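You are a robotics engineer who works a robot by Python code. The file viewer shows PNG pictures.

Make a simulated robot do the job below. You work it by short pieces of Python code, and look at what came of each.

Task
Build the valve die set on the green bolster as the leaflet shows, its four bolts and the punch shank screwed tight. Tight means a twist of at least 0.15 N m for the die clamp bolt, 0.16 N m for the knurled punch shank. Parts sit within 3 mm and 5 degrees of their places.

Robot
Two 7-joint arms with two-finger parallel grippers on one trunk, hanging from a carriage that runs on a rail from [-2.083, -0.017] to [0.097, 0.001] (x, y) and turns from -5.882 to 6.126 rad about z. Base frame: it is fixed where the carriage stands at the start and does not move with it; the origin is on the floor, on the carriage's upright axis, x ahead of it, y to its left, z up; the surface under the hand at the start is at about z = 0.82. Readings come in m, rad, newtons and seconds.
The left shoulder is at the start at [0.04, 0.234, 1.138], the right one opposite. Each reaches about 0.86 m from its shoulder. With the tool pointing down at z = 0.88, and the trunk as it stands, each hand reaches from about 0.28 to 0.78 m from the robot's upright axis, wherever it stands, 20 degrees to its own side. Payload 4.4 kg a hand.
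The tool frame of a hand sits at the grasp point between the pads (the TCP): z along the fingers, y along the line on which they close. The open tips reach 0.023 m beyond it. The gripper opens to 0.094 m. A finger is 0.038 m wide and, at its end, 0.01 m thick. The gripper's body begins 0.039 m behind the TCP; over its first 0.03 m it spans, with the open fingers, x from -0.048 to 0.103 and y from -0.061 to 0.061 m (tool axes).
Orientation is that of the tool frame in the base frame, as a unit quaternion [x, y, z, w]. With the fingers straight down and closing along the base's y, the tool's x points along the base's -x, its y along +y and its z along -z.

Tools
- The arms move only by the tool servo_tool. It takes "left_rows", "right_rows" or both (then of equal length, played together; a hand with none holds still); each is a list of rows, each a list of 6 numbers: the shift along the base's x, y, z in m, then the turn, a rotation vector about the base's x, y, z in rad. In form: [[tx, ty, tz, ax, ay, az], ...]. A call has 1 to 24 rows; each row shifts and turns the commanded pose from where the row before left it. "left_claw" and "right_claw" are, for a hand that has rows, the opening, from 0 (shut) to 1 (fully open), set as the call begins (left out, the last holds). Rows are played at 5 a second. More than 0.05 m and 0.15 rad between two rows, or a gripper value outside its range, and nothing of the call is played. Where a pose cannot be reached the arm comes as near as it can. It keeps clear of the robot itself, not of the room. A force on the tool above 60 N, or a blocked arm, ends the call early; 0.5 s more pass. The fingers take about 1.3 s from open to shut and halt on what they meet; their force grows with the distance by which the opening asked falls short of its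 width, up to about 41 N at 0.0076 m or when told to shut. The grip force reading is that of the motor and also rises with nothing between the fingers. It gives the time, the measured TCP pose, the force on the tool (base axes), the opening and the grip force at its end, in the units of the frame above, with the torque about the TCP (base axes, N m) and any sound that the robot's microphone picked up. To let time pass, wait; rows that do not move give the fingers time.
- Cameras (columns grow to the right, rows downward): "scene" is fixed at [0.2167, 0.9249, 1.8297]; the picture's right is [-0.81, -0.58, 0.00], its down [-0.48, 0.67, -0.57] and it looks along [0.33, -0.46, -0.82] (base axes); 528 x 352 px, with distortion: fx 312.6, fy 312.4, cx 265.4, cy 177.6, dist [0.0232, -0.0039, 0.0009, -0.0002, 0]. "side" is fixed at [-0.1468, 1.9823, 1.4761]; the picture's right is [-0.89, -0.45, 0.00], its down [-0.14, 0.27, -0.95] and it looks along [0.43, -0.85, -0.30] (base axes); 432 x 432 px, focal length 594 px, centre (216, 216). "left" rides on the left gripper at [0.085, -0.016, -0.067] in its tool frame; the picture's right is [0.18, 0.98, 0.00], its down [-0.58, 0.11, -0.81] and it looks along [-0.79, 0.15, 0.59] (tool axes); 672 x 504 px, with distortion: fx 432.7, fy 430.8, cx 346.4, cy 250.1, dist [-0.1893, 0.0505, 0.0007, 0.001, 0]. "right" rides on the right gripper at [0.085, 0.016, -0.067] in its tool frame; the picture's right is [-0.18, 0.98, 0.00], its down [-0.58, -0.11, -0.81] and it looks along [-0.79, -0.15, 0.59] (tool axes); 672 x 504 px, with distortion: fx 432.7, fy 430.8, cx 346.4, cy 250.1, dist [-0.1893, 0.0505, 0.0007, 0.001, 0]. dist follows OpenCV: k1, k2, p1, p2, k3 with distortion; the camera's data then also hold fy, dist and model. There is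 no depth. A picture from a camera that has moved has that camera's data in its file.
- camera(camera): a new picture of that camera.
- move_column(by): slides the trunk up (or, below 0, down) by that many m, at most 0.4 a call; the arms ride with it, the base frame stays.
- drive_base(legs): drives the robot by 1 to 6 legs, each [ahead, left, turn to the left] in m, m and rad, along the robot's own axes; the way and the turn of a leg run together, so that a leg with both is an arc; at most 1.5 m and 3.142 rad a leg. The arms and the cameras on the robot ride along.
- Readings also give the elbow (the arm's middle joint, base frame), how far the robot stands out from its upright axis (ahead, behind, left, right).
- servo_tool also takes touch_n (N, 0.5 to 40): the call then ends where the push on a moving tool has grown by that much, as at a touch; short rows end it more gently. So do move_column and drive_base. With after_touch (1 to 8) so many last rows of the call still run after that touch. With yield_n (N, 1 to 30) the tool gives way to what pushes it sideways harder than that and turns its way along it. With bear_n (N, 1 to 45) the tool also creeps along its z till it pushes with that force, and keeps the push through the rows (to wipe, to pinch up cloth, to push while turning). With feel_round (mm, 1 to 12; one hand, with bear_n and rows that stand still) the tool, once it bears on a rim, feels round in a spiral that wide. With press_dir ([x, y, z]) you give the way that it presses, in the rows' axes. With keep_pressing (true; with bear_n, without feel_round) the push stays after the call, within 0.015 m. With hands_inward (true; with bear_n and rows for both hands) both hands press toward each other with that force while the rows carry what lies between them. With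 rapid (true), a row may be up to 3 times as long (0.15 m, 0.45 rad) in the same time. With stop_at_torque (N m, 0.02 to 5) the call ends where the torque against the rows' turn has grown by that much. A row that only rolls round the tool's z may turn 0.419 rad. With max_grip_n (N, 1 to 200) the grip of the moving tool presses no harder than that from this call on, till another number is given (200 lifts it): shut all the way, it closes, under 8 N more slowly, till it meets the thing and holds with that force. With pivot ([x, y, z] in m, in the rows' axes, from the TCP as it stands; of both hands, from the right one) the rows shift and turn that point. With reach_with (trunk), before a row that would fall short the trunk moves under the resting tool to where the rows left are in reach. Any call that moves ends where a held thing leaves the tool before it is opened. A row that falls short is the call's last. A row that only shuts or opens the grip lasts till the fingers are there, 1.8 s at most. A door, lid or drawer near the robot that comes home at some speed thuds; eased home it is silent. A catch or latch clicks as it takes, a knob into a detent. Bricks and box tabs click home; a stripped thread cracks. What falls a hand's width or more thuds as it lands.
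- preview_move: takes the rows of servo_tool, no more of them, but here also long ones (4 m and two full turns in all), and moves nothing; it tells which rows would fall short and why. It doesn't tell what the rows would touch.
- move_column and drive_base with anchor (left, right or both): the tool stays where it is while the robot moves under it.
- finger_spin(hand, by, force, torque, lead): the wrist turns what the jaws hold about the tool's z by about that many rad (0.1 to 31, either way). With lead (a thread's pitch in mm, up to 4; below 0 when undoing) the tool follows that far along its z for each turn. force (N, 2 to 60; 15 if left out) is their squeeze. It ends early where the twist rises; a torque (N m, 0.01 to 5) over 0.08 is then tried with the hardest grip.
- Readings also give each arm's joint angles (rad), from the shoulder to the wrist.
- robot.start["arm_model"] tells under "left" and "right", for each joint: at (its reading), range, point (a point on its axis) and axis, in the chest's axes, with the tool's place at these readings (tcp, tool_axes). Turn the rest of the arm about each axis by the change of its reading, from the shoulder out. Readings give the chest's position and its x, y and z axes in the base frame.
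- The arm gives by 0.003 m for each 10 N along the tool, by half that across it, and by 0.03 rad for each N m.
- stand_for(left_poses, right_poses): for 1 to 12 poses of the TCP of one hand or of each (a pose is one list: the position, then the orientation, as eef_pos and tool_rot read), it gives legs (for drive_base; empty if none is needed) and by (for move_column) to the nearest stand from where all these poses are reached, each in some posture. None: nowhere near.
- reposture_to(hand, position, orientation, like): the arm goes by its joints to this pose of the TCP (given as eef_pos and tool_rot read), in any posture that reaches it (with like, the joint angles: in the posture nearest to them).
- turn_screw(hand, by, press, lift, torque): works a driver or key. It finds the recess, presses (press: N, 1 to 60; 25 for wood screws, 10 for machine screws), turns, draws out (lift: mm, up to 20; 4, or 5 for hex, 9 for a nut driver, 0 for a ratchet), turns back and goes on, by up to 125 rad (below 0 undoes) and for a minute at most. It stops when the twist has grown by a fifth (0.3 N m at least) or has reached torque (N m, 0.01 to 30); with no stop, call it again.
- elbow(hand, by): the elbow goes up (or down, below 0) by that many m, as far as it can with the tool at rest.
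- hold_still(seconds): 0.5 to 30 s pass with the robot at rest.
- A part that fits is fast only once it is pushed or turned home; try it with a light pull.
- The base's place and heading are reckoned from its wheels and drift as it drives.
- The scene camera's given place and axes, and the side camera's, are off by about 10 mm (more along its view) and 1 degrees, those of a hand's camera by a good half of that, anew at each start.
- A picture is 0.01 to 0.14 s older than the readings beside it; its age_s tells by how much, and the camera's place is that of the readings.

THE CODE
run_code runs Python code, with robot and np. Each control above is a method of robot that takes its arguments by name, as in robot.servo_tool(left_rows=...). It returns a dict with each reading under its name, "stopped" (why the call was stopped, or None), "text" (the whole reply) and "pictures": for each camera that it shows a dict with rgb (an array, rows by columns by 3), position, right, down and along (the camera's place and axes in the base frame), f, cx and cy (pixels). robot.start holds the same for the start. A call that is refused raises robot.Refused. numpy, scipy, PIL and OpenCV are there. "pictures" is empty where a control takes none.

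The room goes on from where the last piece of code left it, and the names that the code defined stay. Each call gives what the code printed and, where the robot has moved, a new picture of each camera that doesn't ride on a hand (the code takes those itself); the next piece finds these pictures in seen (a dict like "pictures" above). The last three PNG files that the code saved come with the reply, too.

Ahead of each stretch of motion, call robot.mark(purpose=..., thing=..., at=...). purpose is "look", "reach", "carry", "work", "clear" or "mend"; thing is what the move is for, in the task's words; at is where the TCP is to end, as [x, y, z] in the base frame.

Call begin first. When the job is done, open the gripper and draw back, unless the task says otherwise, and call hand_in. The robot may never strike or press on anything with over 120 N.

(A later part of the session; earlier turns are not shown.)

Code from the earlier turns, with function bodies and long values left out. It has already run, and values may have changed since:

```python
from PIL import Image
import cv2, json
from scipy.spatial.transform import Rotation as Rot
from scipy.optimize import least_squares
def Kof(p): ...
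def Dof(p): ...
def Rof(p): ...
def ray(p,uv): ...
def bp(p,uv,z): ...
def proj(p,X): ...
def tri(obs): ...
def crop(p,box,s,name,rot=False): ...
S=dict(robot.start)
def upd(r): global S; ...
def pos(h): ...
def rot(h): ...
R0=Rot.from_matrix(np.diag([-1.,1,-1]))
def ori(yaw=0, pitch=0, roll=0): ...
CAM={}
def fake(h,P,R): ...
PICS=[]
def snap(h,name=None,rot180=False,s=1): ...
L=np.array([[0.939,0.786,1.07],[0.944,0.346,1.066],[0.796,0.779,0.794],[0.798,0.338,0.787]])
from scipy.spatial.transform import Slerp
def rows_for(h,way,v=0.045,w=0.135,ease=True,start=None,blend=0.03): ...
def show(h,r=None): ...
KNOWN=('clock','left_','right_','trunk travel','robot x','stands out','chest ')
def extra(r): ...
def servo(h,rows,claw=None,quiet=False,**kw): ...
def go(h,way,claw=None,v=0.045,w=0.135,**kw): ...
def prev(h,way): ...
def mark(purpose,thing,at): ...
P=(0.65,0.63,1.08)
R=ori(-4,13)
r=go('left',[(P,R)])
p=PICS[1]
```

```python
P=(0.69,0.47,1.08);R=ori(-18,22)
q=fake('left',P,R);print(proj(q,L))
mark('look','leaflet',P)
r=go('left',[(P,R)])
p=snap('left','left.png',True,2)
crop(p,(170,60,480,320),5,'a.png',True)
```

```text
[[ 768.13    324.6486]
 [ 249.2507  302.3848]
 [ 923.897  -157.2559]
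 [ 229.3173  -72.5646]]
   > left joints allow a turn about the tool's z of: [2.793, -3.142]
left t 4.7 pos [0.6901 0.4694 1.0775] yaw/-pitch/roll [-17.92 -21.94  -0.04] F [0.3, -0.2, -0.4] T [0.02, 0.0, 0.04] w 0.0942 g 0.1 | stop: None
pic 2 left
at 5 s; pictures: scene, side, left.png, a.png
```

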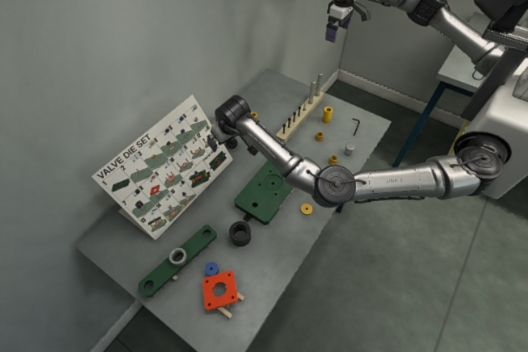

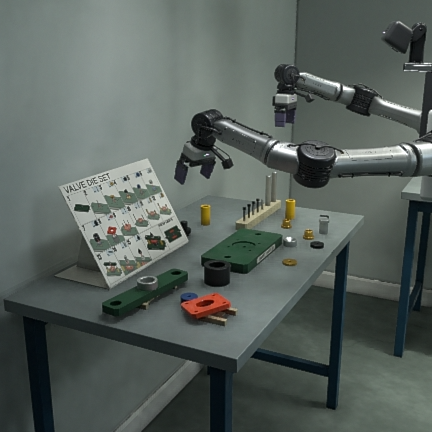

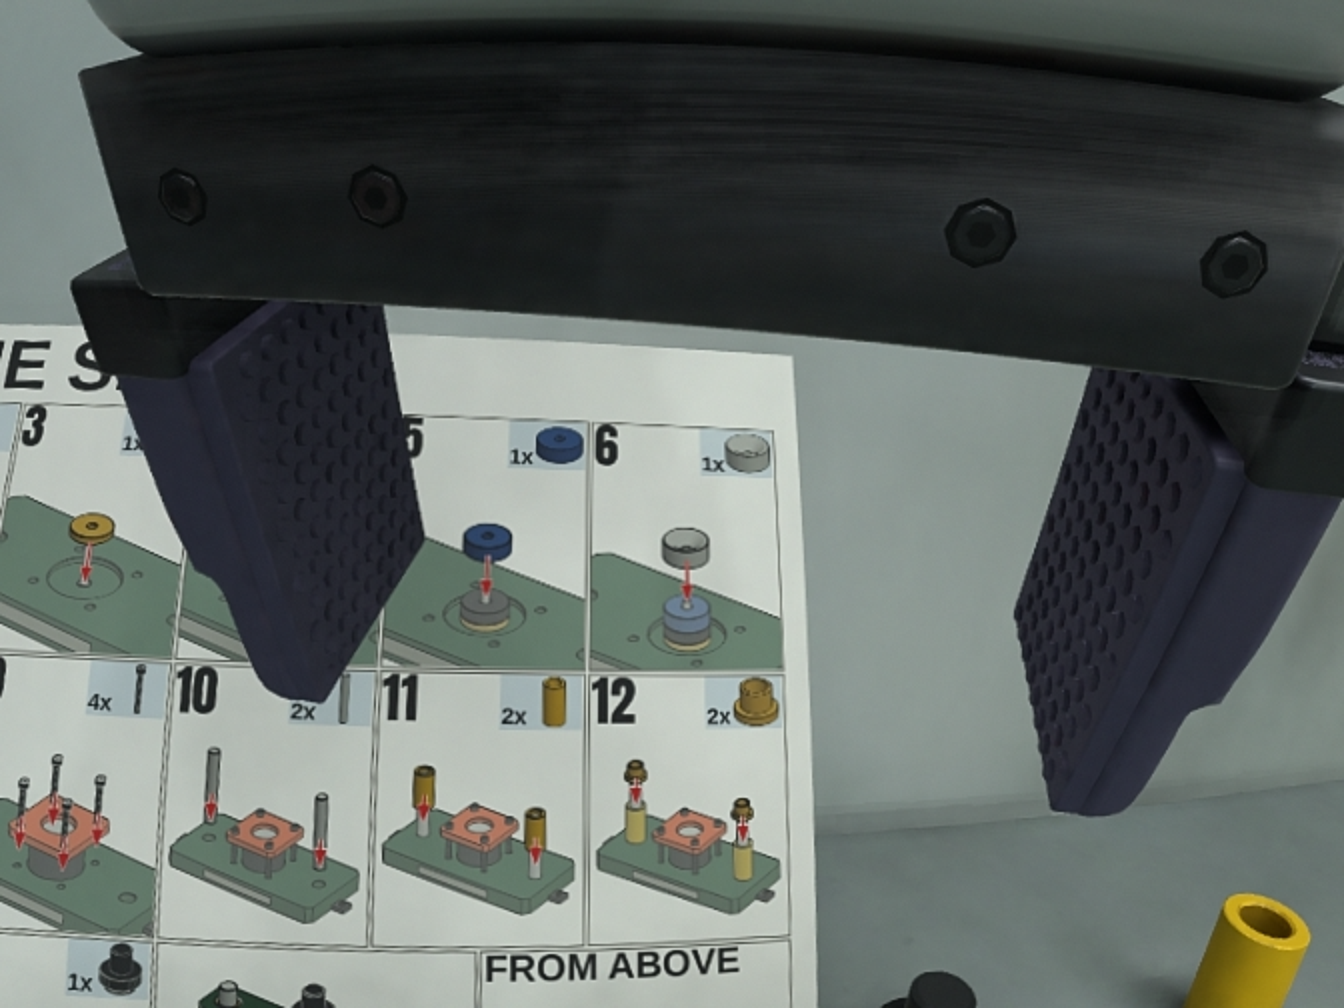

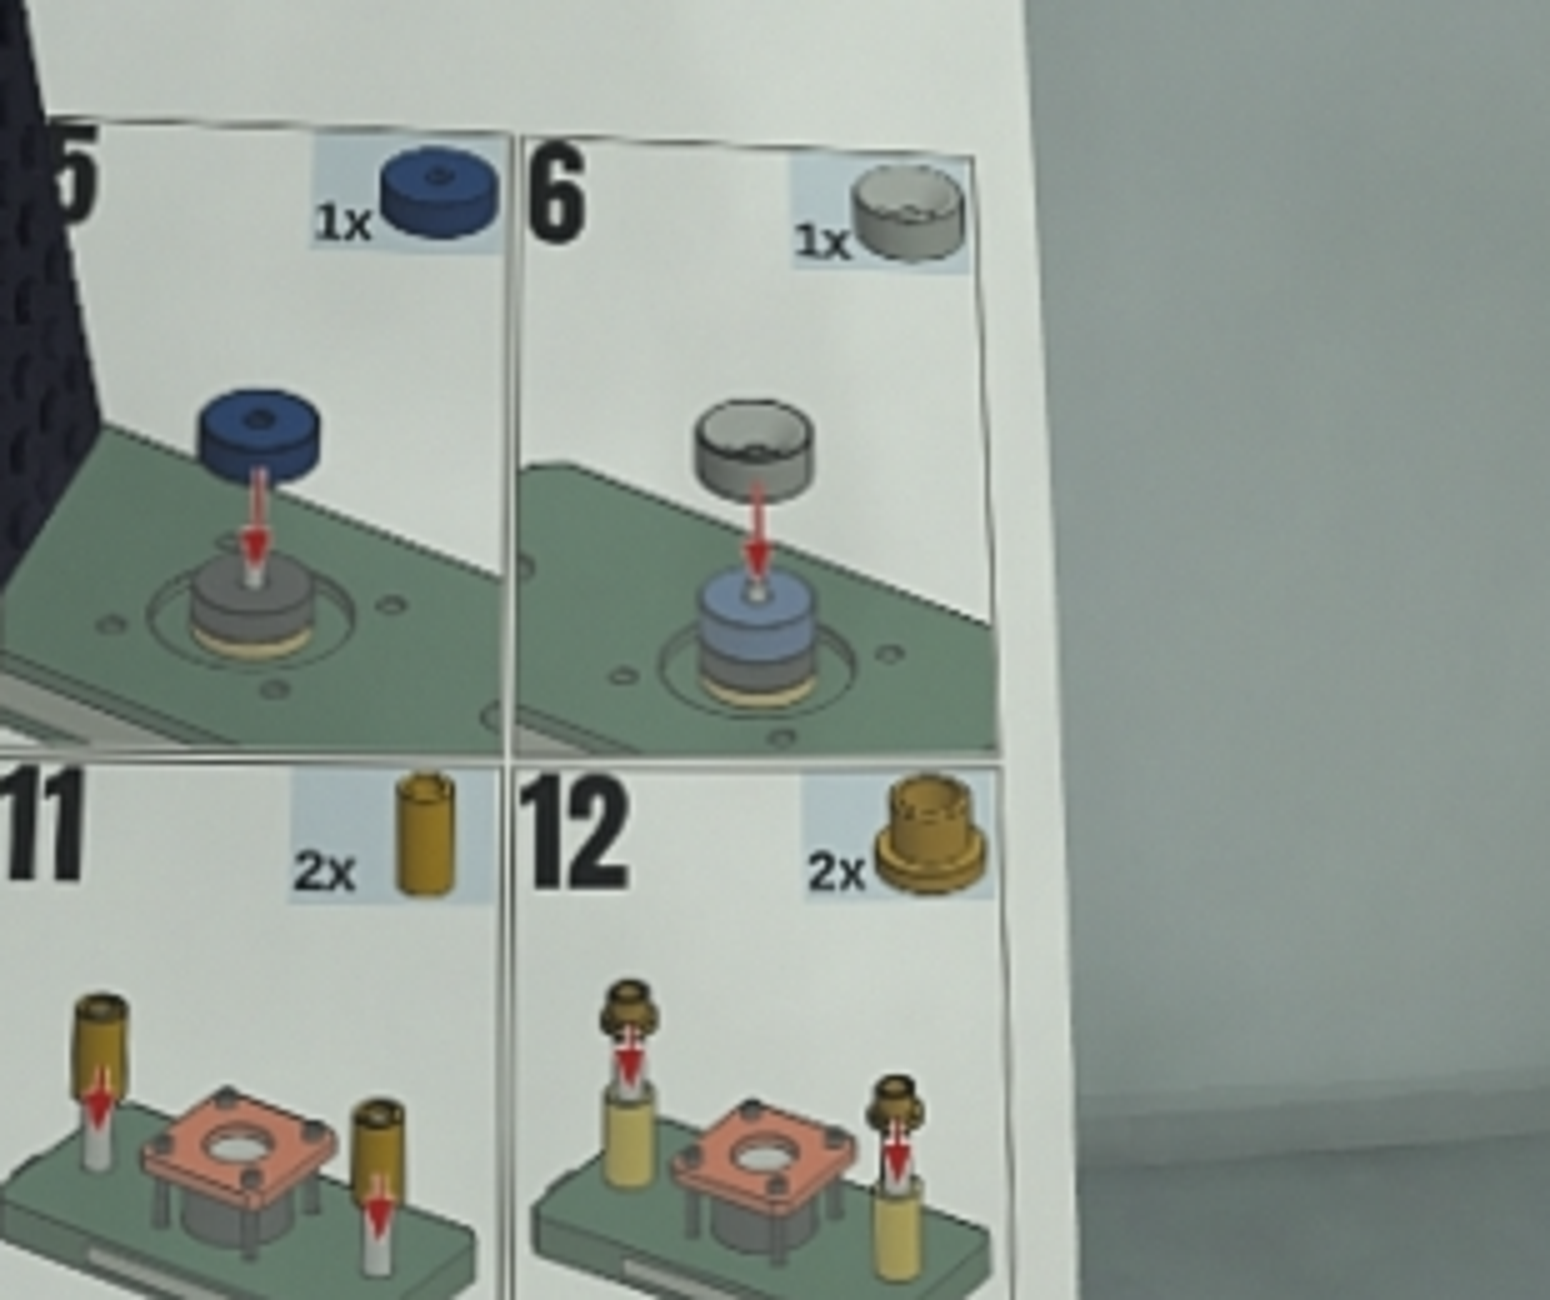

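```python
from PIL import ImageDraw
def view(p,box,s,name,marks=None,curves=None,gain=1.0,step=None,gamma=1.0):
    x0,y0,x1,y1=[int(v) for v in box]
    M=np.array([[s,0,s*(0.5-x0)-0.5],[0,s,s*(0.5-y0)-0.5]],float)
    a=cv2.warpAffine(p['rgb'],M,(int((x1-x0)*s),int((y1-y0)*s)),flags=cv2.INTER_CUBIC)
    a=np.clip(255*(np.clip(a.astype(float)*gain,0,255)/255)**gamma,0,255).astype(np.uint8)
    im=Image.fromarray(a);d=ImageDraw.Draw(im)
    T=lambda u,v:((u-x0+0.5)*s-0.5,(v-y0+0.5)*s-0.5)
    step=step or (10 if s>=4 else 20 if s>=2 else 50)
    for u in range((x0//step+1)*step,x1,step):
        X,_=T(u,0);d.line([(X,0),(X,8)],fill=(255,255,0));d.text((X-8,9),str(u),fill=(255,255,0))
    for v in range((y0//step+1)*step,y1,step):
        _,Y=T(0,v);d.line([(0,Y),(8,Y)],fill=(255,255,0));d.text((10,Y-5),str(v),fill=(255,255,0))
    for m in ([] if marks is None else marks):
        X,Y=T(*m);d.line([(X-4,Y),(X+4,Y)],fill=(255,0,255));d.line([(X,Y-4),(X,Y+4)],fill=(255,0,255))
    for c in (curves or []):
        for m in c:
            X,Y=T(*m);d.ellipse([X-0.8,Y-0.8,X+0.8,Y+0.8],fill=(0,255,255))
    if name: im.save(name)
    return im
def avg(c,n=6):
    ps=[robot.camera(camera=c)['pictures'][c] for i in range(n)]
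    p=dict(ps[0]);p['rgb']=np.round(np.mean([q['rgb'] for q in ps],0)).astype(np.uint8);p['cam']=c;return p
sc2=avg('scene');sd2=avg('side')
p_scene['cam']='scene';p_side['cam']='side'
view(sc2,(215,60,400,250),7,'a.png',gain=1.4)
view(sd2,(170,160,370,290),7,'b.png',gain=1.4)
view(p_left,(0,0,672,330),2.3,'c.png',gain=1.2)
```

```text
at 5 s; pictures: a.png, b.png, c.png
```

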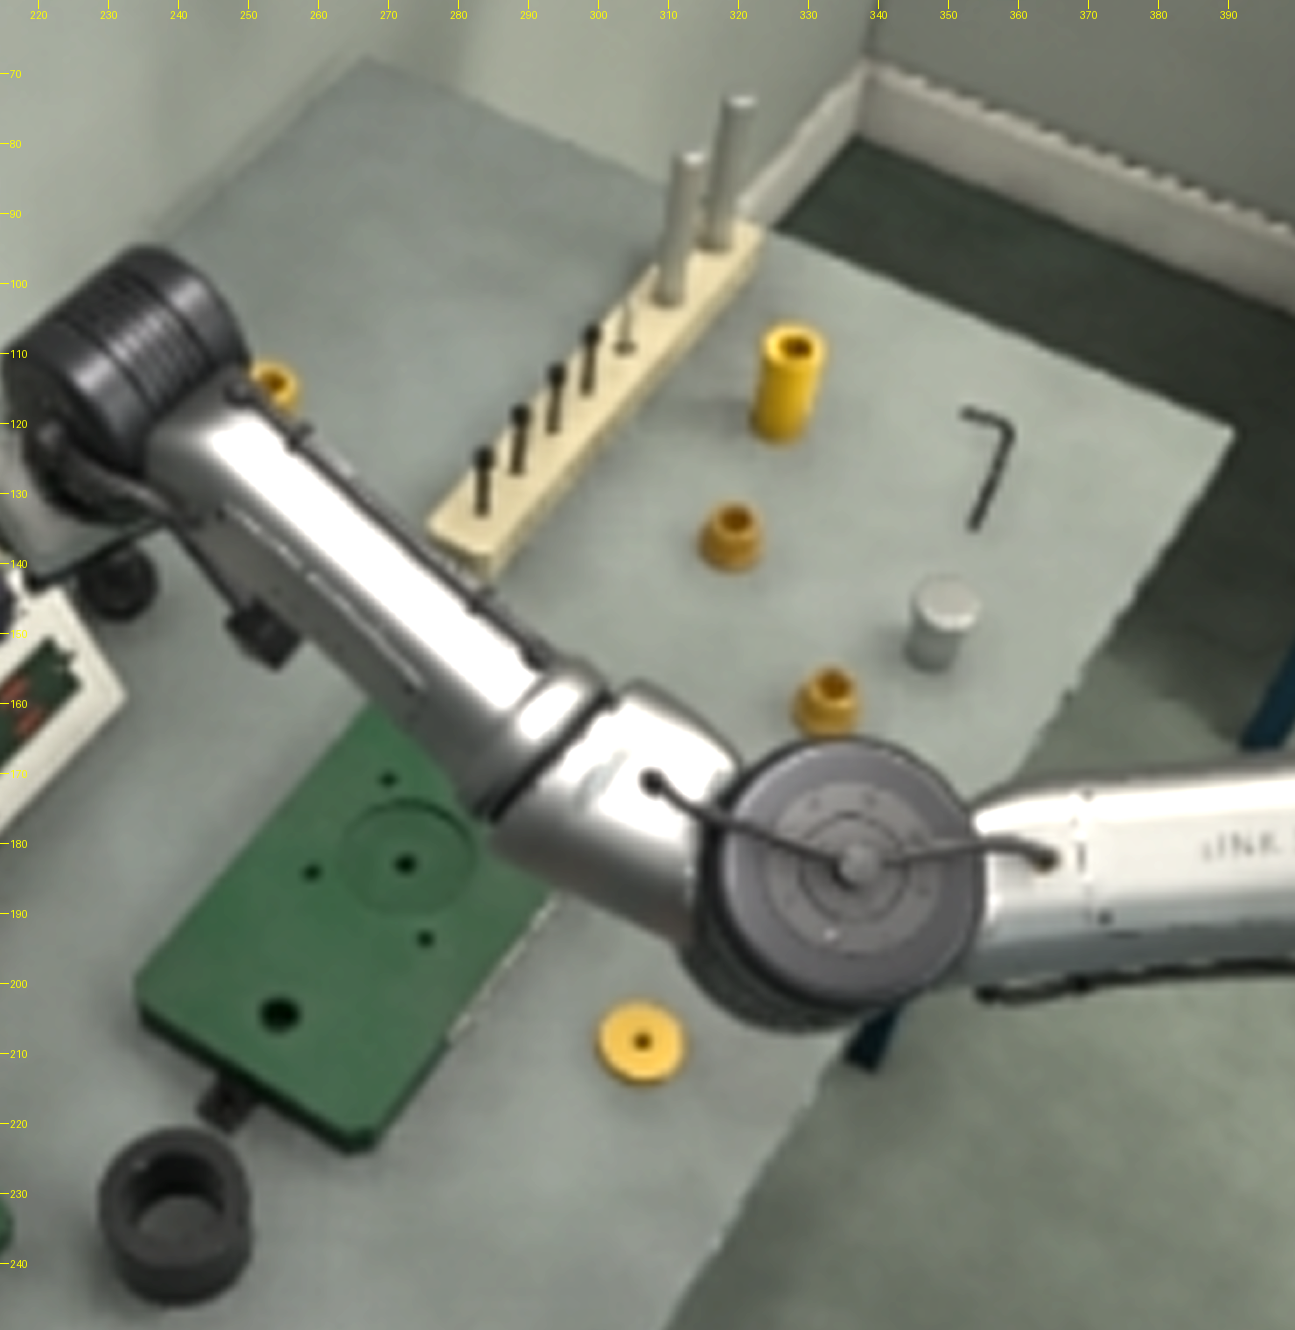

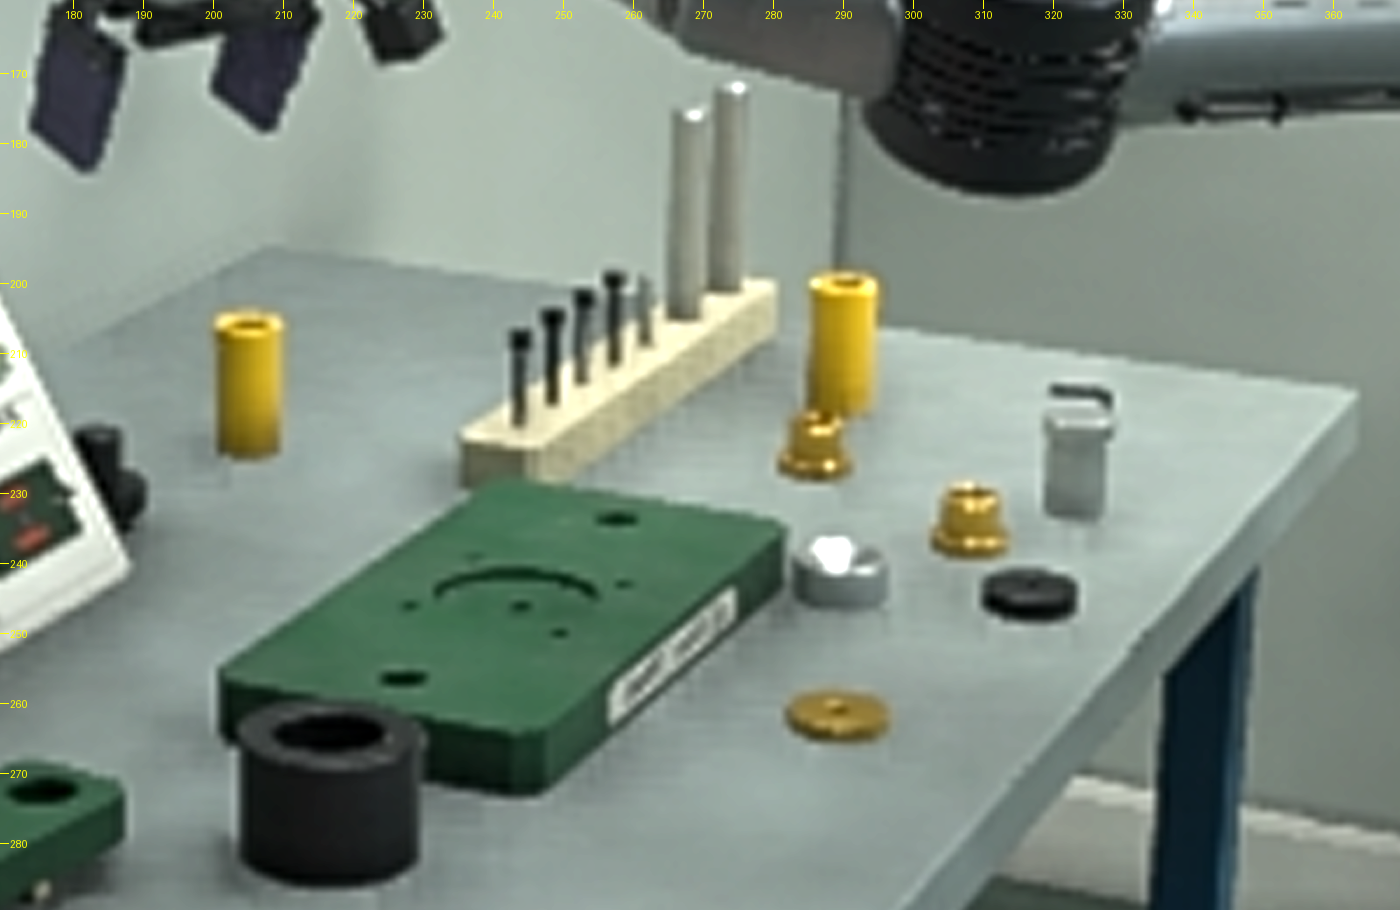

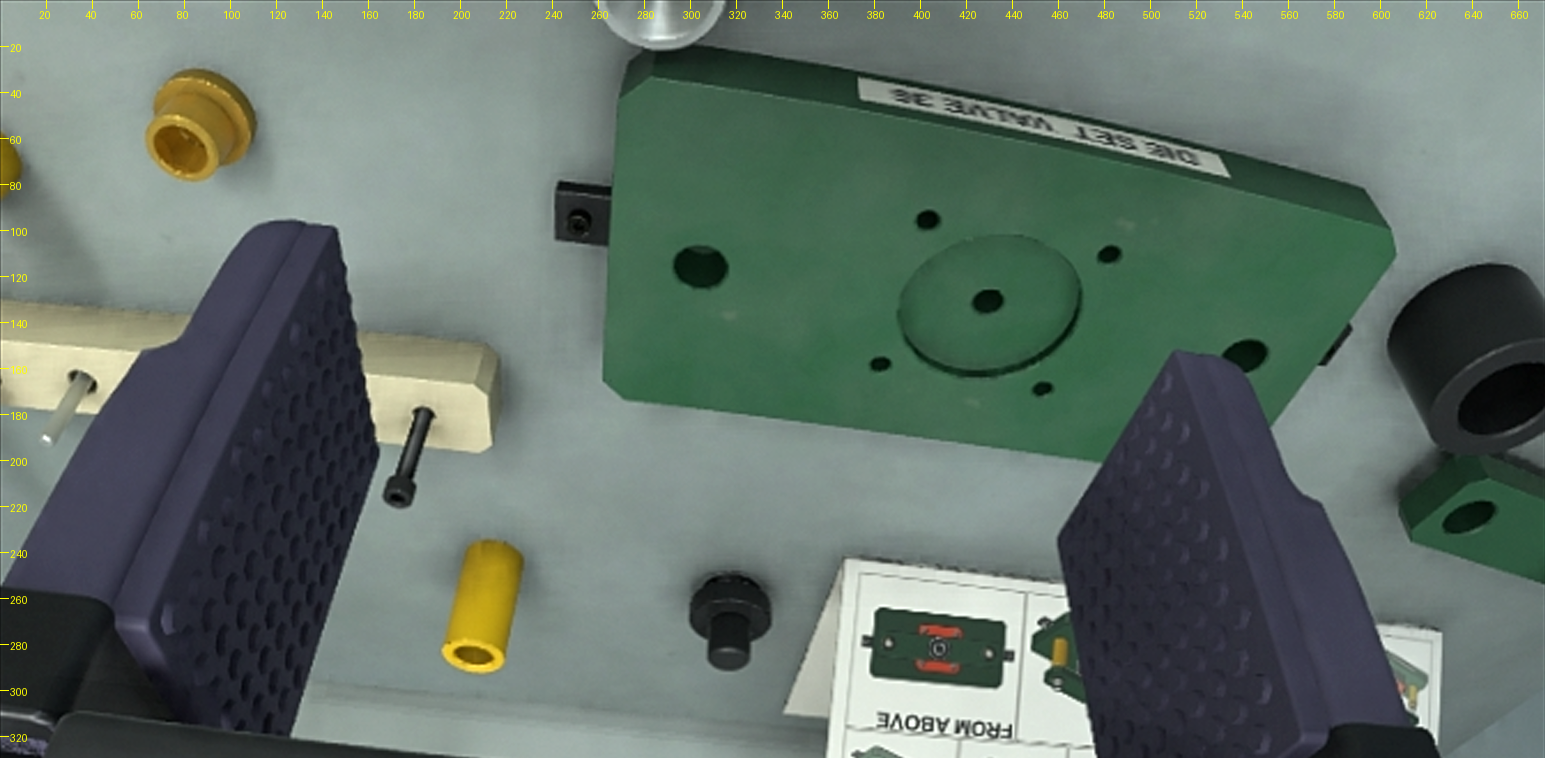

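```python
def cv(box0,s): return lambda X,Y:(box0[0]+(X+.5)/s-.5,box0[1]+(Y+.5)/s-.5)
A=cv((215,60),7);B=cv((170,160),7);C=cv((0,0),2.3)
A0=cv((0,0),3)   # first scene picture x3
r180=lambda X,Y:(671-((X+.5)/2-.5),503-((Y+.5)/2-.5))
SD=cv((0,130),4)
OBS={
'hc':[(sc2,A(405,864)),(sd2,B(520,606)),(PICS[0],C(987.5,301))],
'hR':[(p_scene,A0(868,486)),(sd2,B(617,519)),(PICS[0],C(700.5,267))],
'hL':[(sc2,A(280,1014)),(sd2,B(403,678)),(PICS[0],C(1244,355))],
'bNR':[(p_scene,A0(858.5,541)),(sd2,B(624,583)),(PICS[0],C(928,219.5))],
'bNL':[(sc2,A(425,939)),(sd2,B(560,633)),(PICS[0],C(1109,254))],
'bFR':[(sc2,A(388,779)),(sd2,B(474,556)),(PICS[0],C(880,364))],
'bFL':[(sc2,A(311,872)),(sd2,B(409,605)),(PICS[0],C(1042.5,388.5))],
'bolt1':[(sc2,A(484,456)),(sd2,B(520,334)),(PICS[0],C(398,496))],
'bolt1b':[(sc2,A(482,513)),(sd2,B(518,424)),(PICS[0],C(423,414))],
'bolt2':[(sc2,A(520,413)),(sd2,B(553,313))],
'bolt3':[(sc2,A(556,372)),(sd2,B(584,293))],
'bolt4':[(sc2,A(591,333)),(sd2,B(615,274))],
'pinb':[(sc2,A(625,348)),(sd2,B(644,344)),(PICS[0],C(82,381))],
'pin':[(sd2,B(645,276)),(PICS[0],C(46,440))],
'pil1':[(sc2,A(690,158)),(sd2,B(689,113))],
'pil2':[(sc2,A(739,100)),(sd2,B(731,87))],
'spr1':[(sc2,A(273,382)),(sd2,B(250,322)),(PICS[0],C(473,654)),(PICS[2],r180(1266,919))],
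'spr2':[(sc2,A(795,346)),(sd2,B(844,282))],
'bush1':[(sc2,A(736,519)),(sd2,B(817,418)),(PICS[0],C(182,149))],
'bush2':[(sc2,A(834,684)),(sd2,B(972,492))],
'punch':[(sc2,A(947,600)),(sd2,B(1078,417))],
'gold':[(sc2,A(642,1041)),(sd2,B(838,709))],
'die':[(p_scene,A0(946,513)),(sd2,B(841,556))],
'ring':[(sc2,A(174,1199)),(sd2,B(330,733))],
'shank':[(sd2,B(98,432)),(PICS[0],C(728,657)),(PICS[2],r180(943,989))],
'keyend':[(sc2,A(963,413)),(sd2,B(1052,389))],
'tabR':[(sc2,A(1236,430)),(sd2,B(1359,394))],
'tabF':[(sc2,A(366,56)),(sd2,B(272,246))],
'LBR':[(sc2,A(126,695)),(sd2,B(130,568)),(PICS[0],C(845,559))],
'LBL':[(p_scene,A0(467,718)),(p_side,SD(438,634)),(PICS[0],C(1441,631)),(PICS[1],r180(229,935))],
'LTR':[(p_scene,A0(577,283)),(p_side,SD(592,113)),(PICS[2],r180(792,356))],
'LTL':[(p_scene,A0(275,528)),(p_side,SD(235,226))],
'fa':[(PICS[0],C(939,648)),(PICS[1],r180(1135,929))],
'g1':[(PICS[1],r180(767,781)),(PICS[2],r180(158,941))],
'g2':[(PICS[1],r180(1025,802)),(PICS[2],r180(477,950)),(PICS[0],C(1015,733))],
'g3':[(PICS[1],r180(944,793)),(PICS[2],r180(369,946))],
'g4':[(PICS[1],r180(785,548)),(PICS[2],r180(174,662))],
'g5':[(PICS[1],r180(1264,807)),(PICS[2],r180(790,937))],
'gold3':[(PICS[1],r180(706,427)),(PICS[2],r180(92,526))],
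'tpR':[(p_scene,A0(620,699)),(sd2,B(42,789)),(PICS[0],C(1469,517))],
'tpL':[(p_scene,A0(446,856)),(p_side,SD(462,692))],
'tpC':[(p_scene,A0(534,769)),(p_side,SD(590,600))],
'blue':[(p_scene,A0(634,805)),(p_side,SD(757,664))],
'red':[(p_scene,A0(658,868)),(p_side,SD(820,692))],
'redh1':[(p_scene,A0(687,825)),(p_side,SD(856,658))],
'redh2':[(p_scene,A0(698,892)),(p_side,SD(897,691))],
'redh3':[(p_scene,A0(628,913)),(p_side,SD(785,725))],
'tabL':[(p_scene,A0(229,741)),(p_side,SD(14,678))],
}
CAL={c:np.zeros(6) for c in('left','right','scene','side')}
def cam(p,cal=None):
    """picture with the corrected camera place"""
    cal=CAL if cal is None else cal
    d=cal[p['cam']];q=dict(p)
    W=Rof(p);U,_,Vt=np.linalg.svd(W);W=U@Vt
    q['position']=np.array(p['position'])+W@d[:3]
    W=W@Rot.from_rotvec(d[3:6]).as_matrix()
    q.update(right=W[:,0],down=W[:,1],along=W[:,2]);return q
def ba(OBS,cams=('left','scene','side')):
    names=list(OBS);X0=[tri([(cam(p),uv) for p,uv in OBS[n]])[0] for n in names]
    def f(x):
        cal=dict(CAL);res=[]
        for i,c in enumerate(cams):
            cal[c]=x[6*i:6*i+6];k=0.5 if c in('left','right') else 1
            res+=list(cal[c][:3]/(0.008*k))+list(cal[c][3:]/(0.012*k))
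        X=x[6*len(cams):].reshape(-1,3);cache={}
        for n,Xi in zip(names,X):
            for p,uv in OBS[n]:
                if id(p) not in cache: cache[id(p)]=cam(p,cal)
                res+=list((proj(cache[id(p)],Xi)[0]-uv)/(0.8 if p['cam'] in('left','right') else 0.3))
        return np.array(res)
    s=least_squares(f,np.r_[np.concatenate([CAL[c] for c in cams]),np.ravel(X0)],loss='soft_l1',x_scale=0.001)
    for i,c in enumerate(cams): CAL[c]=s.x[6*i:6*i+6];print(c,CAL[c])
    X=dict(zip(names,s.x[6*len(cams):].reshape(-1,3)))
    for n in names: print(n,X[n],[np.round(proj(cam(p),X[n])[0]-uv,1).tolist() for p,uv in OBS[n]])
    return X
X=ba(OBS)
print('black',bp(cam(sd2),B(1030,582),X['gold'][2]+0.004))
```

```text
left [ 0.0013 -0.0015  0.0025 -0.008   0.0014 -0.0003]
scene [ 0.007  -0.0029 -0.0079 -0.0293 -0.0033  0.0104]
side [ 0.0055 -0.0002  0.0017  0.0061 -0.0016 -0.0024]
hc [0.5559 0.3993 0.8431] [[0.2, -0.2], [-0.4, -0.0], [0.2, -0.3]]
hR [0.5571 0.2852 0.8488] [[-0.0, -0.0], [-0.0, -0.0], [0.0, -0.1]]
hL [0.5557 0.5146 0.8482] [[-0.0, -0.0], [0.2, 0.1], [-0.0, 0.4]]
bNR [0.5205 0.3636 0.8485] [[0.0, 0.0], [-0.1, -0.1], [-0.0, -0.2]]
bNL [0.52   0.4351 0.8485] [[-0.0, -0.1], [-0.1, -0.1], [0.2, -0.4]]
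bFR [0.5931 0.3639 0.8491] [[-0.1, 0.0], [0.2, 0.1], [-0.1, 0.3]]
bFL [0.592  0.4358 0.8492] [[0.2, -0.1], [-0.1, 0.0], [0.1, -0.0]]
bolt1 [0.6593 0.1707 0.8946] [[0.0, -0.1], [0.0, 0.1], [0.2, -0.0]]
bolt1b [0.6587 0.1706 0.847 ] [[-0.0, -0.4], [0.3, 0.3], [0.3, 0.3]]
bolt2 [0.6592 0.1318 0.8957] [[0.1, 0.0], [-0.1, -0.0]]
bolt3 [0.6595 0.0922 0.8962] [[0.1, 0.0], [-0.1, -0.0]]
bolt4 [0.6591 0.0532 0.8968] [[0.2, 0.0], [-0.1, -0.0]]
pinb [0.6604 0.0052 0.8458] [[-0.1, -0.1], [0.1, 0.0], [0.1, -0.1]]
pin [0.6617 0.0038 0.8826] [[0.1, 0.1], [-0.0, 0.3]]
pil1 [ 0.6578 -0.0431  0.9624] [[-0.2, -0.0], [0.1, 0.0]]
pil2 [ 0.6582 -0.1031  0.9644] [[0.0, 0.0], [-0.0, -0.0]]
spr1 [0.8    0.1897 0.8871] [[-0.5, 0.2], [0.3, 0.0], [-0.5, 0.3], [0.1, -0.0]]
spr2 [ 0.5569 -0.0144  0.8887] [[-0.0, -0.0], [0.0, 0.0]]
bush1 [0.5305 0.0916 0.8475] [[-0.1, 0.2], [0.0, -0.0], [-0.2, 0.1]]
bush2 [0.4248 0.1651 0.8465] [[-0.0, -0.0], [0.0, 0.0]]
punch [0.3964 0.0924 0.8677] [[0.0, 0.0], [-0.0, 0.0]]
gold [0.4005 0.4109 0.8263] [[-0.1, -0.0], [0.1, 0.0]]
die [0.4558 0.2575 0.8381] [[-0.3, -0.0], [0.2, 0.0]]
ring [0.5303 0.6329 0.8707] [[-0.1, -0.0], [0.1, 0.0]]
shank [0.8099 0.3295 0.867 ] [[-0.1, -0.1], [-0.4, 0.6], [0.1, -0.5]]
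keyend [ 0.4645 -0.0877  0.823 ] [[0.3, 0.0], [-0.2, 0.0]]
tabR [ 0.3208 -0.1778  0.8158] [[-0.0, -0.0], [0.0, -0.0]]
tabF [ 0.9746 -0.1626  0.8208] [[0.4, 0.1], [-0.3, -0.1]]
LBR [0.7597 0.3879 0.8244] [[0.0, 0.1], [-0.1, -0.1], [-0.0, -0.3]]
LBL [0.763  0.8089 0.8229] [[-0.0, 0.6], [0.0, -0.1], [-0.1, -0.8], [-0.3, 0.4]]
LTR [0.9089 0.386  1.0855] [[0.1, 0.1], [-0.2, -0.2], [-0.1, -0.1]]
LTL [0.9151 0.8055 1.0847] [[0.1, 0.0], [-0.1, -0.0]]
fa [0.7814 0.4471 0.8629] [[0.2, -0.7], [-0.1, 0.3]]
g1 [0.8037 0.5968 0.9077] [[-0.0, -0.2], [0.0, 0.2]]
g2 [0.8062 0.4975 0.9041] [[0.5, 0.2], [-0.5, -0.6], [0.1, 1.8]]
g3 [0.8029 0.5307 0.9092] [[0.0, 0.2], [-0.0, -0.1]]
g4 [0.8474 0.5972 0.9835] [[0.0, -0.2], [-0.0, 0.2]]
g5 [0.8066 0.3958 0.9045] [[-0.1, -0.7], [0.1, 0.5]]
gold3 [0.8686 0.6306 1.022 ] [[0.0, -0.3], [-0.0, 0.2]]
tpR [0.6235 0.6964 0.8528] [[0.1, -0.0], [-0.0, 0.0], [0.1, 0.1]]
tpL [0.6548 0.928  0.8542] [[0.1, 0.0], [-0.1, -0.0]]
tpC [0.6375 0.8131 0.8732] [[-0.1, -0.0], [0.1, 0.0]]
blue [0.5377 0.7757 0.8347] [[0.1, 0.0], [-0.1, -0.0]]
red [0.4723 0.8125 0.8449] [[-0.0, -0.0], [0.0, 0.0]]
redh1 [0.4743 0.7615 0.8463] [[0.2, 0.1], [-0.2, -0.0]]
redh2 [0.422  0.8084 0.8548] [[-0.0, -0.0], [0.0, 0.0]]
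redh3 [0.4688 0.8629 0.8457] [[-0.0, -0.0], [0.0, 0.0]]
tabL [0.9707 0.9804 0.817 ] [[-0.7, -0.1], [0.3, 0.1]]
black [0.3743 0.2307 0.8303]
at 5 s; pictures: none, as the robot has not moved
```

```python
W1=((0.64,0.20,1.02),ori(-80));W2=((0.66,0.03,0.935),ori(-90));W3=((0.66,0.016,0.893),ori(-90))
prev('left',[W1,W2,W3,((0.66,0.016,0.93),ori(-90)),((0.556,0.39,0.93),ori(-30))])
q=fake('left',*W1)
for n in ['pin','bolt1','pil1','pil2','bush1','spr2','bush2','spr1']: print(n,proj(q,X[n]))
# look at the gripper's real shape in the fixed cameras
def box_pts(h):
    c=[]
    for x in(-0.048,0.103):
        for y in(-0.061,0.061):
            for z in(-0.039,-0.069): c.append(pos(h)+rot(h).apply([x,y,z]))
    return np.array(c+[pos(h)])
view(sd2,(160,100,260,200),10,'a.png',gain=1.4,marks=proj(cam(sd2),box_pts('left')))
view(sd2,(255,55,335,135),12,'b.png',gain=1.4,marks=proj(cam(sd2),box_pts('right')))
```

```text
every row is in reach
pin [[285.849  249.8171]]
bolt1 [[362.325   84.1542]]
pil1 [[258.8967 363.8355]]
pil2 [[246.8953 388.3809]]
bush1 [[131.8691  91.3665]]
spr2 [[150.9726 241.2896]]
bush2 [[-88.1077 -89.6042]]
spr1 [[590.6705 132.7279]]
at 5 s; pictures: scene, side, a.png, b.png
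```

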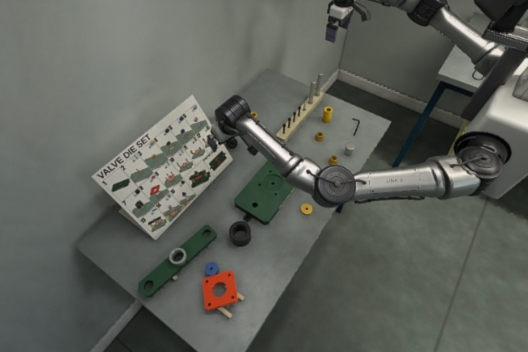

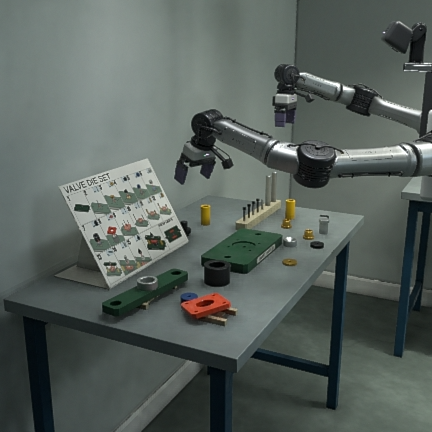

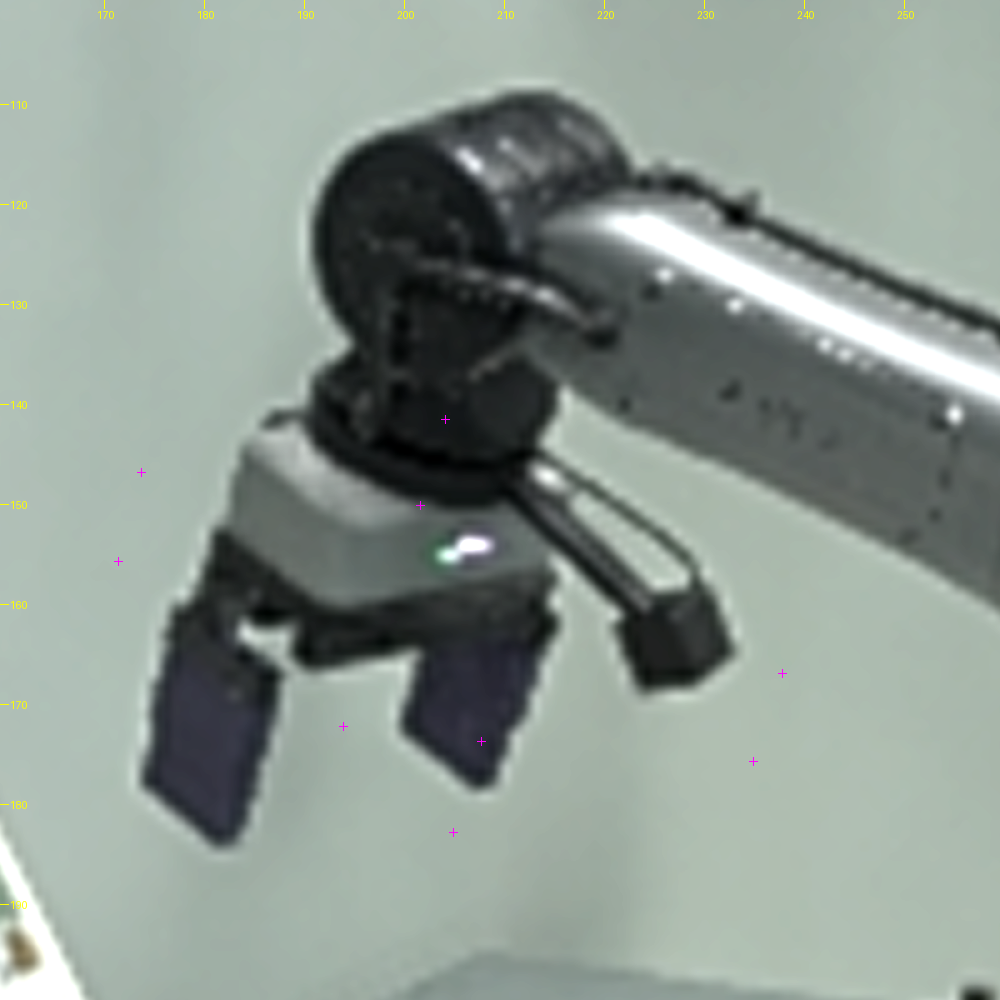

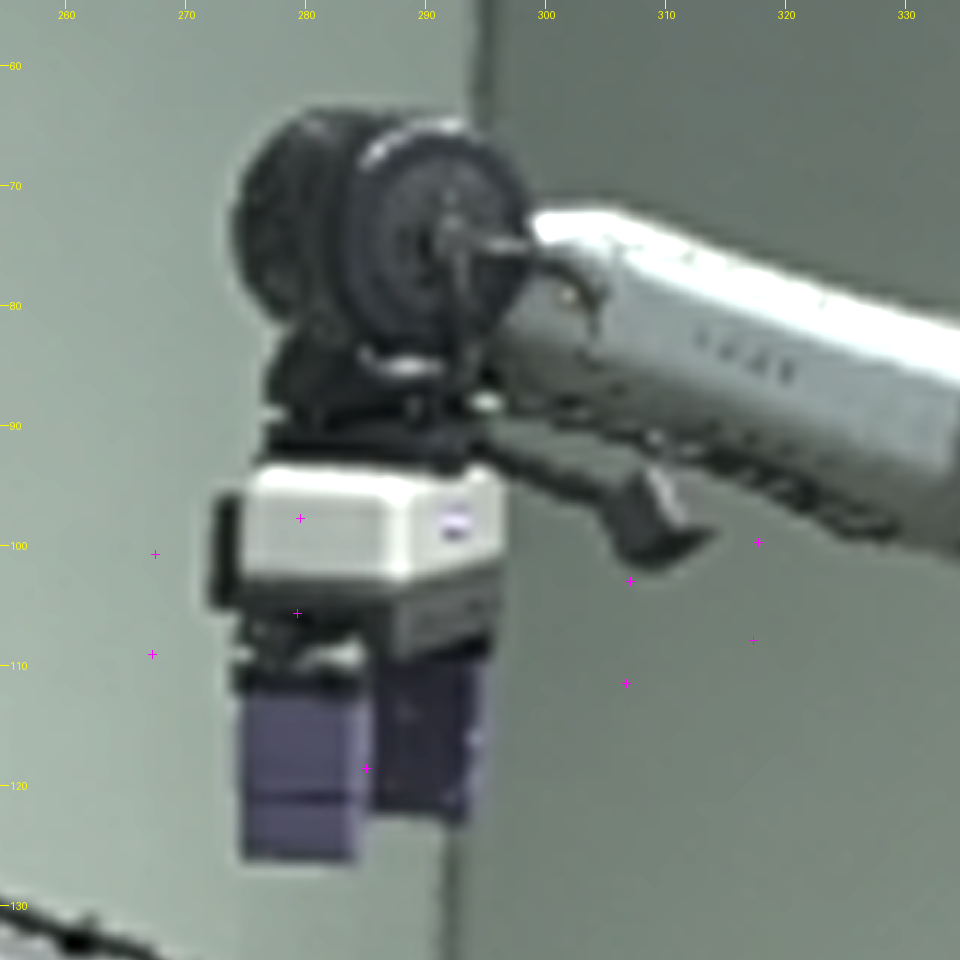

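```python
mark('reach','pin',W3[0])
r=go('left',[W1])
p=snap('left');view(p,(0,0,672,350),2.3,'a.png',gain=1.2,marks=proj(cam(p),[X[n] for n in ['pin','pinb','bolt1','bolt1b','bolt2','bolt3','bolt4','pil1','bush1','spr2','spr1']]))
print(S['left_elbow'],S['left_joint angles'],S['chest position'])
```

```text
> left joints allow a turn about the tool's z of: [2.269, -3.665]
left t 7.2 pos [0.6413 0.2003 1.0244] yaw/-pitch/roll [-80.02   0.22   0.26] F [0.1, 1.0, -0.3] T [0.0, -0.01, -0.02] w 0.0942 g 0.1 | stop: None
pic 3 left
[0.3821, 0.3899, 1.1252] [1.506, 0.508, -1.304, 1.258, 1.436, -1.777, -0.667] [-0.0007, 0.0006, 1.1365]
at 7 s; pictures: scene, side, a.png
```

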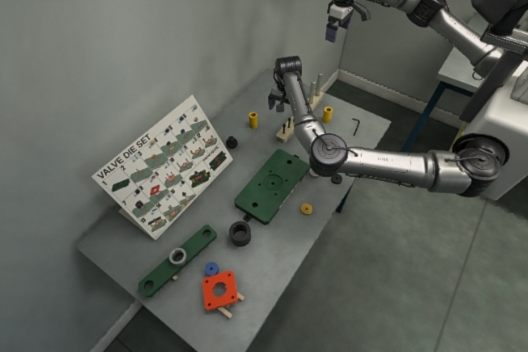

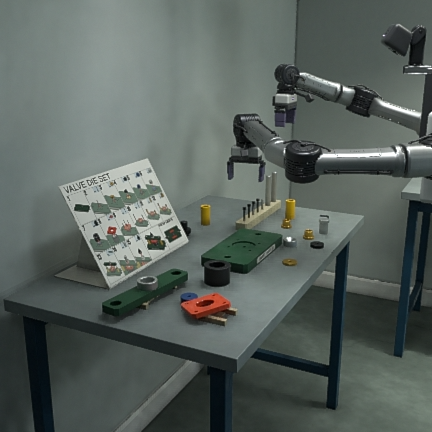

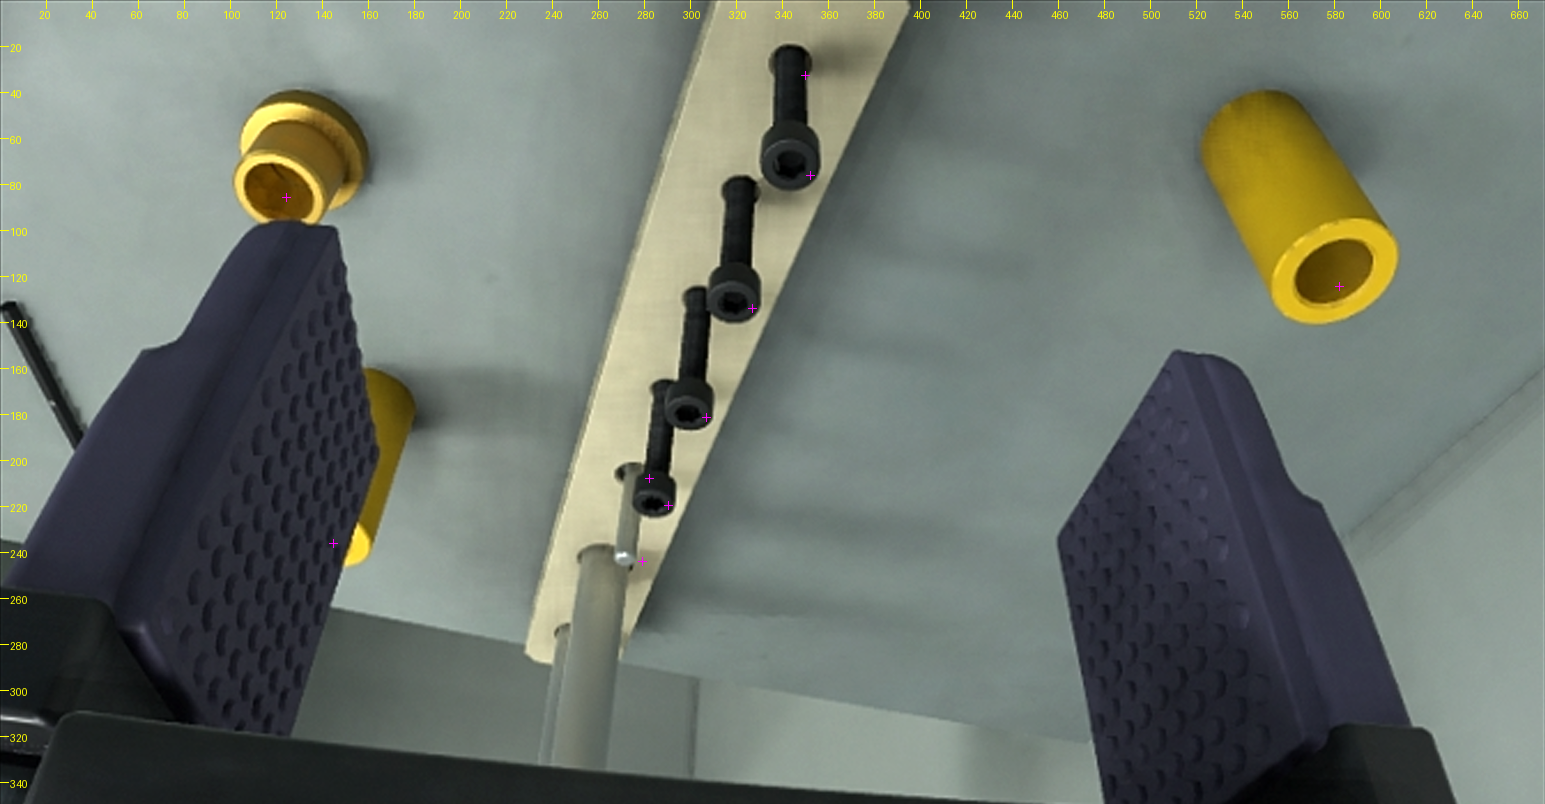

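```python
def tcp_of(p):
    t,Rc=CAM[p['cam']];W=Rof(p);U,_,Vt=np.linalg.svd(W);Rm=U@Vt@Rc.T
    return np.array(p['position'])-Rm@t,Rot.from_matrix(Rm)
for p in PICS:
    Rm=Rot.from_quat(p['Q']).as_matrix()
    print(p['id'],p['P'],tcp_of(p)[0],(tcp_of(p)[1]*Rot.from_quat(p['Q']).inv()).as_rotvec(),Rm.T@(p['position']-p['P']))
p=PICS[3]
for n,uv in dict(bolt1=C(790,164),bolt1b=C(790,63),bolt2=C(733,303),bolt3=C(688,413),bolt4=C(653,503),pin=C(624,560),pinb=C(630,472),bush1=C(279,188),spr1=C(1333,271)).items():
    OBS[n].append((p,uv))
X=ba(OBS)
```

```text
0 [0.4076 0.2928 1.0951] [0.4076 0.2928 1.0951] [ 0.  0. -0.] [ 0.0845 -0.0158 -0.066 ]
1 [0.6481 0.6289 1.0794] [0.6483 0.6292 1.0801] [0.0025 0.0017 0.001 ] [ 0.0841 -0.0158 -0.0668]
2 [0.6901 0.4694 1.0775] [0.6902 0.4702 1.0788] [ 0.0007  0.0017 -0.0001] [ 0.084  -0.015  -0.0674]
3 [0.6413 0.2003 1.0244] [0.6427 0.2007 1.0253] [-0.0002 -0.0006  0.0004] [ 0.0847 -0.0145 -0.0668]
left [ 0.0054  0.0001  0.0005 -0.007   0.0016 -0.0017]
scene [ 0.0032  0.0001 -0.0128 -0.0286 -0.0007  0.009 ]
side [ 0.0033  0.0026 -0.0037  0.008  -0.0005 -0.0042]
hc [0.5541 0.4031 0.8452] [[0.2, -0.2], [-0.3, -0.0], [0.2, -0.3]]
hR [0.5553 0.2889 0.8512] [[-0.0, -0.0], [-0.0, -0.0], [0.0, -0.1]]
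hL [0.5539 0.5184 0.85  ] [[-0.0, -0.0], [0.2, 0.1], [-0.0, 0.4]]
bNR [0.5187 0.3673 0.8507] [[-0.0, 0.0], [-0.1, -0.1], [-0.0, -0.2]]
bNL [0.5182 0.4389 0.8505] [[-0.0, -0.1], [-0.1, -0.0], [0.2, -0.4]]
bFR [0.5913 0.3677 0.8512] [[-0.1, 0.0], [0.2, 0.1], [-0.1, 0.4]]
bFL [0.5902 0.4397 0.8512] [[0.2, -0.1], [-0.1, 0.0], [0.1, 0.0]]
bolt1 [0.6574 0.1743 0.8973] [[0.1, -0.2], [0.1, 0.0], [-0.3, 0.1], [0.1, -0.3]]
bolt1b [0.6571 0.1747 0.8494] [[-0.1, -0.3], [0.2, 0.4], [0.5, 0.3], [-0.2, 0.1]]
bolt2 [0.6577 0.1341 0.8981] [[0.3, -0.1], [-0.0, -0.0], [0.1, -0.2]]
bolt3 [0.6576 0.0951 0.899 ] [[0.2, -0.1], [0.0, -0.1], [0.2, -0.2]]
bolt4 [0.6578 0.0555 0.8994] [[0.2, -0.2], [-0.1, -0.1], [0.0, -0.3]]
pinb [0.6565 0.0111 0.8503] [[0.0, 0.1], [0.4, -0.1], [0.3, -0.3], [0.5, 0.2]]
pin [0.6584 0.0089 0.8871] [[0.3, -0.1], [-0.5, 0.5], [0.3, -1.1]]
pil1 [ 0.656  -0.0392  0.9657] [[-0.1, -0.0], [0.1, 0.0]]
pil2 [ 0.6564 -0.0991  0.9678] [[0.0, 0.0], [-0.0, -0.0]]
spr1 [0.798  0.195  0.8897] [[-0.7, 0.4], [0.1, 0.1], [0.5, 0.5], [-0.1, -0.2], [-0.2, 0.6]]
spr2 [ 0.555  -0.0107  0.8919] [[-0.0, -0.0], [0.0, 0.0]]
bush1 [0.5305 0.094  0.8477] [[-0.4, 0.2], [-0.4, 0.6], [-0.1, 0.1], [-0.8, 0.7]]
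bush2 [0.4229 0.1687 0.8493] [[-0.0, -0.0], [0.0, 0.0]]
punch [0.3945 0.096  0.8707] [[-0.0, -0.0], [0.0, -0.0]]
gold [0.3987 0.4147 0.8285] [[-0.2, -0.0], [0.1, 0.0]]
die [0.4539 0.2611 0.8407] [[-0.3, -0.1], [0.2, 0.0]]
ring [0.5287 0.6368 0.8722] [[-0.1, -0.0], [0.1, 0.0]]
shank [0.8083 0.3338 0.8691] [[-0.2, -0.0], [-0.2, 0.7], [-0.1, -0.6]]
keyend [ 0.4625 -0.0842  0.8265] [[0.2, 0.0], [-0.2, 0.0]]
tabR [ 0.3187 -0.1745  0.8196] [[-0.0, -0.0], [0.0, -0.0]]
tabF [ 0.9723 -0.1584  0.8243] [[0.4, 0.1], [-0.3, -0.1]]
LBR [0.7578 0.3918 0.8264] [[-0.0, 0.1], [-0.1, -0.1], [-0.1, -0.2]]
LBL [0.7612 0.8131 0.824 ] [[-0.0, 0.6], [0.0, -0.2], [-0.2, -0.8], [-0.2, 0.3]]
LTR [0.9075 0.3905 1.0872] [[0.1, 0.2], [-0.2, -0.1], [-0.2, 0.0]]
LTL [0.9139 0.81   1.0855] [[0.1, 0.0], [-0.1, -0.1]]
fa [0.7796 0.451  0.8651] [[0.2, -0.5], [-0.1, 0.3]]
g1 [0.8019 0.6007 0.9096] [[-0.0, -0.2], [0.0, 0.2]]
g2 [0.8042 0.5016 0.9063] [[0.5, 0.2], [-0.6, -0.6], [0.3, 2.1]]
g3 [0.8007 0.5347 0.9115] [[0.0, 0.2], [-0.0, -0.1]]
g4 [0.8455 0.6013 0.9852] [[0.0, -0.4], [-0.0, 0.3]]
g5 [0.8037 0.4008 0.9077] [[-0.1, -0.7], [0.1, 0.5]]
gold3 [0.8669 0.6347 1.0235] [[0.0, -0.5], [-0.0, 0.4]]
tpR [0.6218 0.7005 0.8542] [[0.0, 0.0], [-0.0, 0.0], [0.0, 0.1]]
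tpL [0.6532 0.9321 0.8549] [[0.1, 0.0], [-0.1, -0.0]]
tpC [0.636  0.8171 0.8743] [[-0.1, -0.0], [0.1, 0.0]]
blue [0.536  0.7797 0.8359] [[0.1, 0.0], [-0.1, -0.0]]
red [0.4707 0.8165 0.846 ] [[-0.0, -0.0], [0.0, 0.0]]
redh1 [0.4726 0.7655 0.8476] [[0.2, 0.1], [-0.2, -0.0]]
redh2 [0.4203 0.8125 0.856 ] [[-0.0, -0.0], [0.0, 0.0]]
redh3 [0.4672 0.8671 0.8467] [[-0.1, -0.0], [0.0, 0.0]]
tabL [0.9691 0.9843 0.8173] [[-0.7, -0.1], [0.3, 0.1]]
at 7 s; pictures: none, as the robot has not moved
```

```python
CAM['left']=(np.array([0.0845,-0.0155,-0.0668]),CAM['left'][1])
def toolcam(h='left'):
    q=fake(h,np.zeros(3),Rot.identity());q['cam']=h;return cam(q)
tc=toolcam()
w=0.0942/2
F=np.array([[x,y,0.023] for y in(-w,w) for x in(0.019,-0.019)])
print(proj(tc,F))
p2=robot.camera(camera='left')['pictures']['left'];print(p2['position'],PICS[3]['position'])
view(PICS[3],(90,80,190,230),8,'a.png',gain=1.6,marks=proj(tc,F))
view(PICS[3],(445,135,565,260),8,'b.png',gain=1.6,marks=proj(tc,F))
```

```text
[[149.8229  94.036 ]
 [168.1381 196.3342]
 [508.0026 146.3545]
 [456.432  230.6177]]
[0.6121 0.2809 1.0915] [0.6121 0.2809 1.0915]
at 7 s; pictures: a.png, b.png
```

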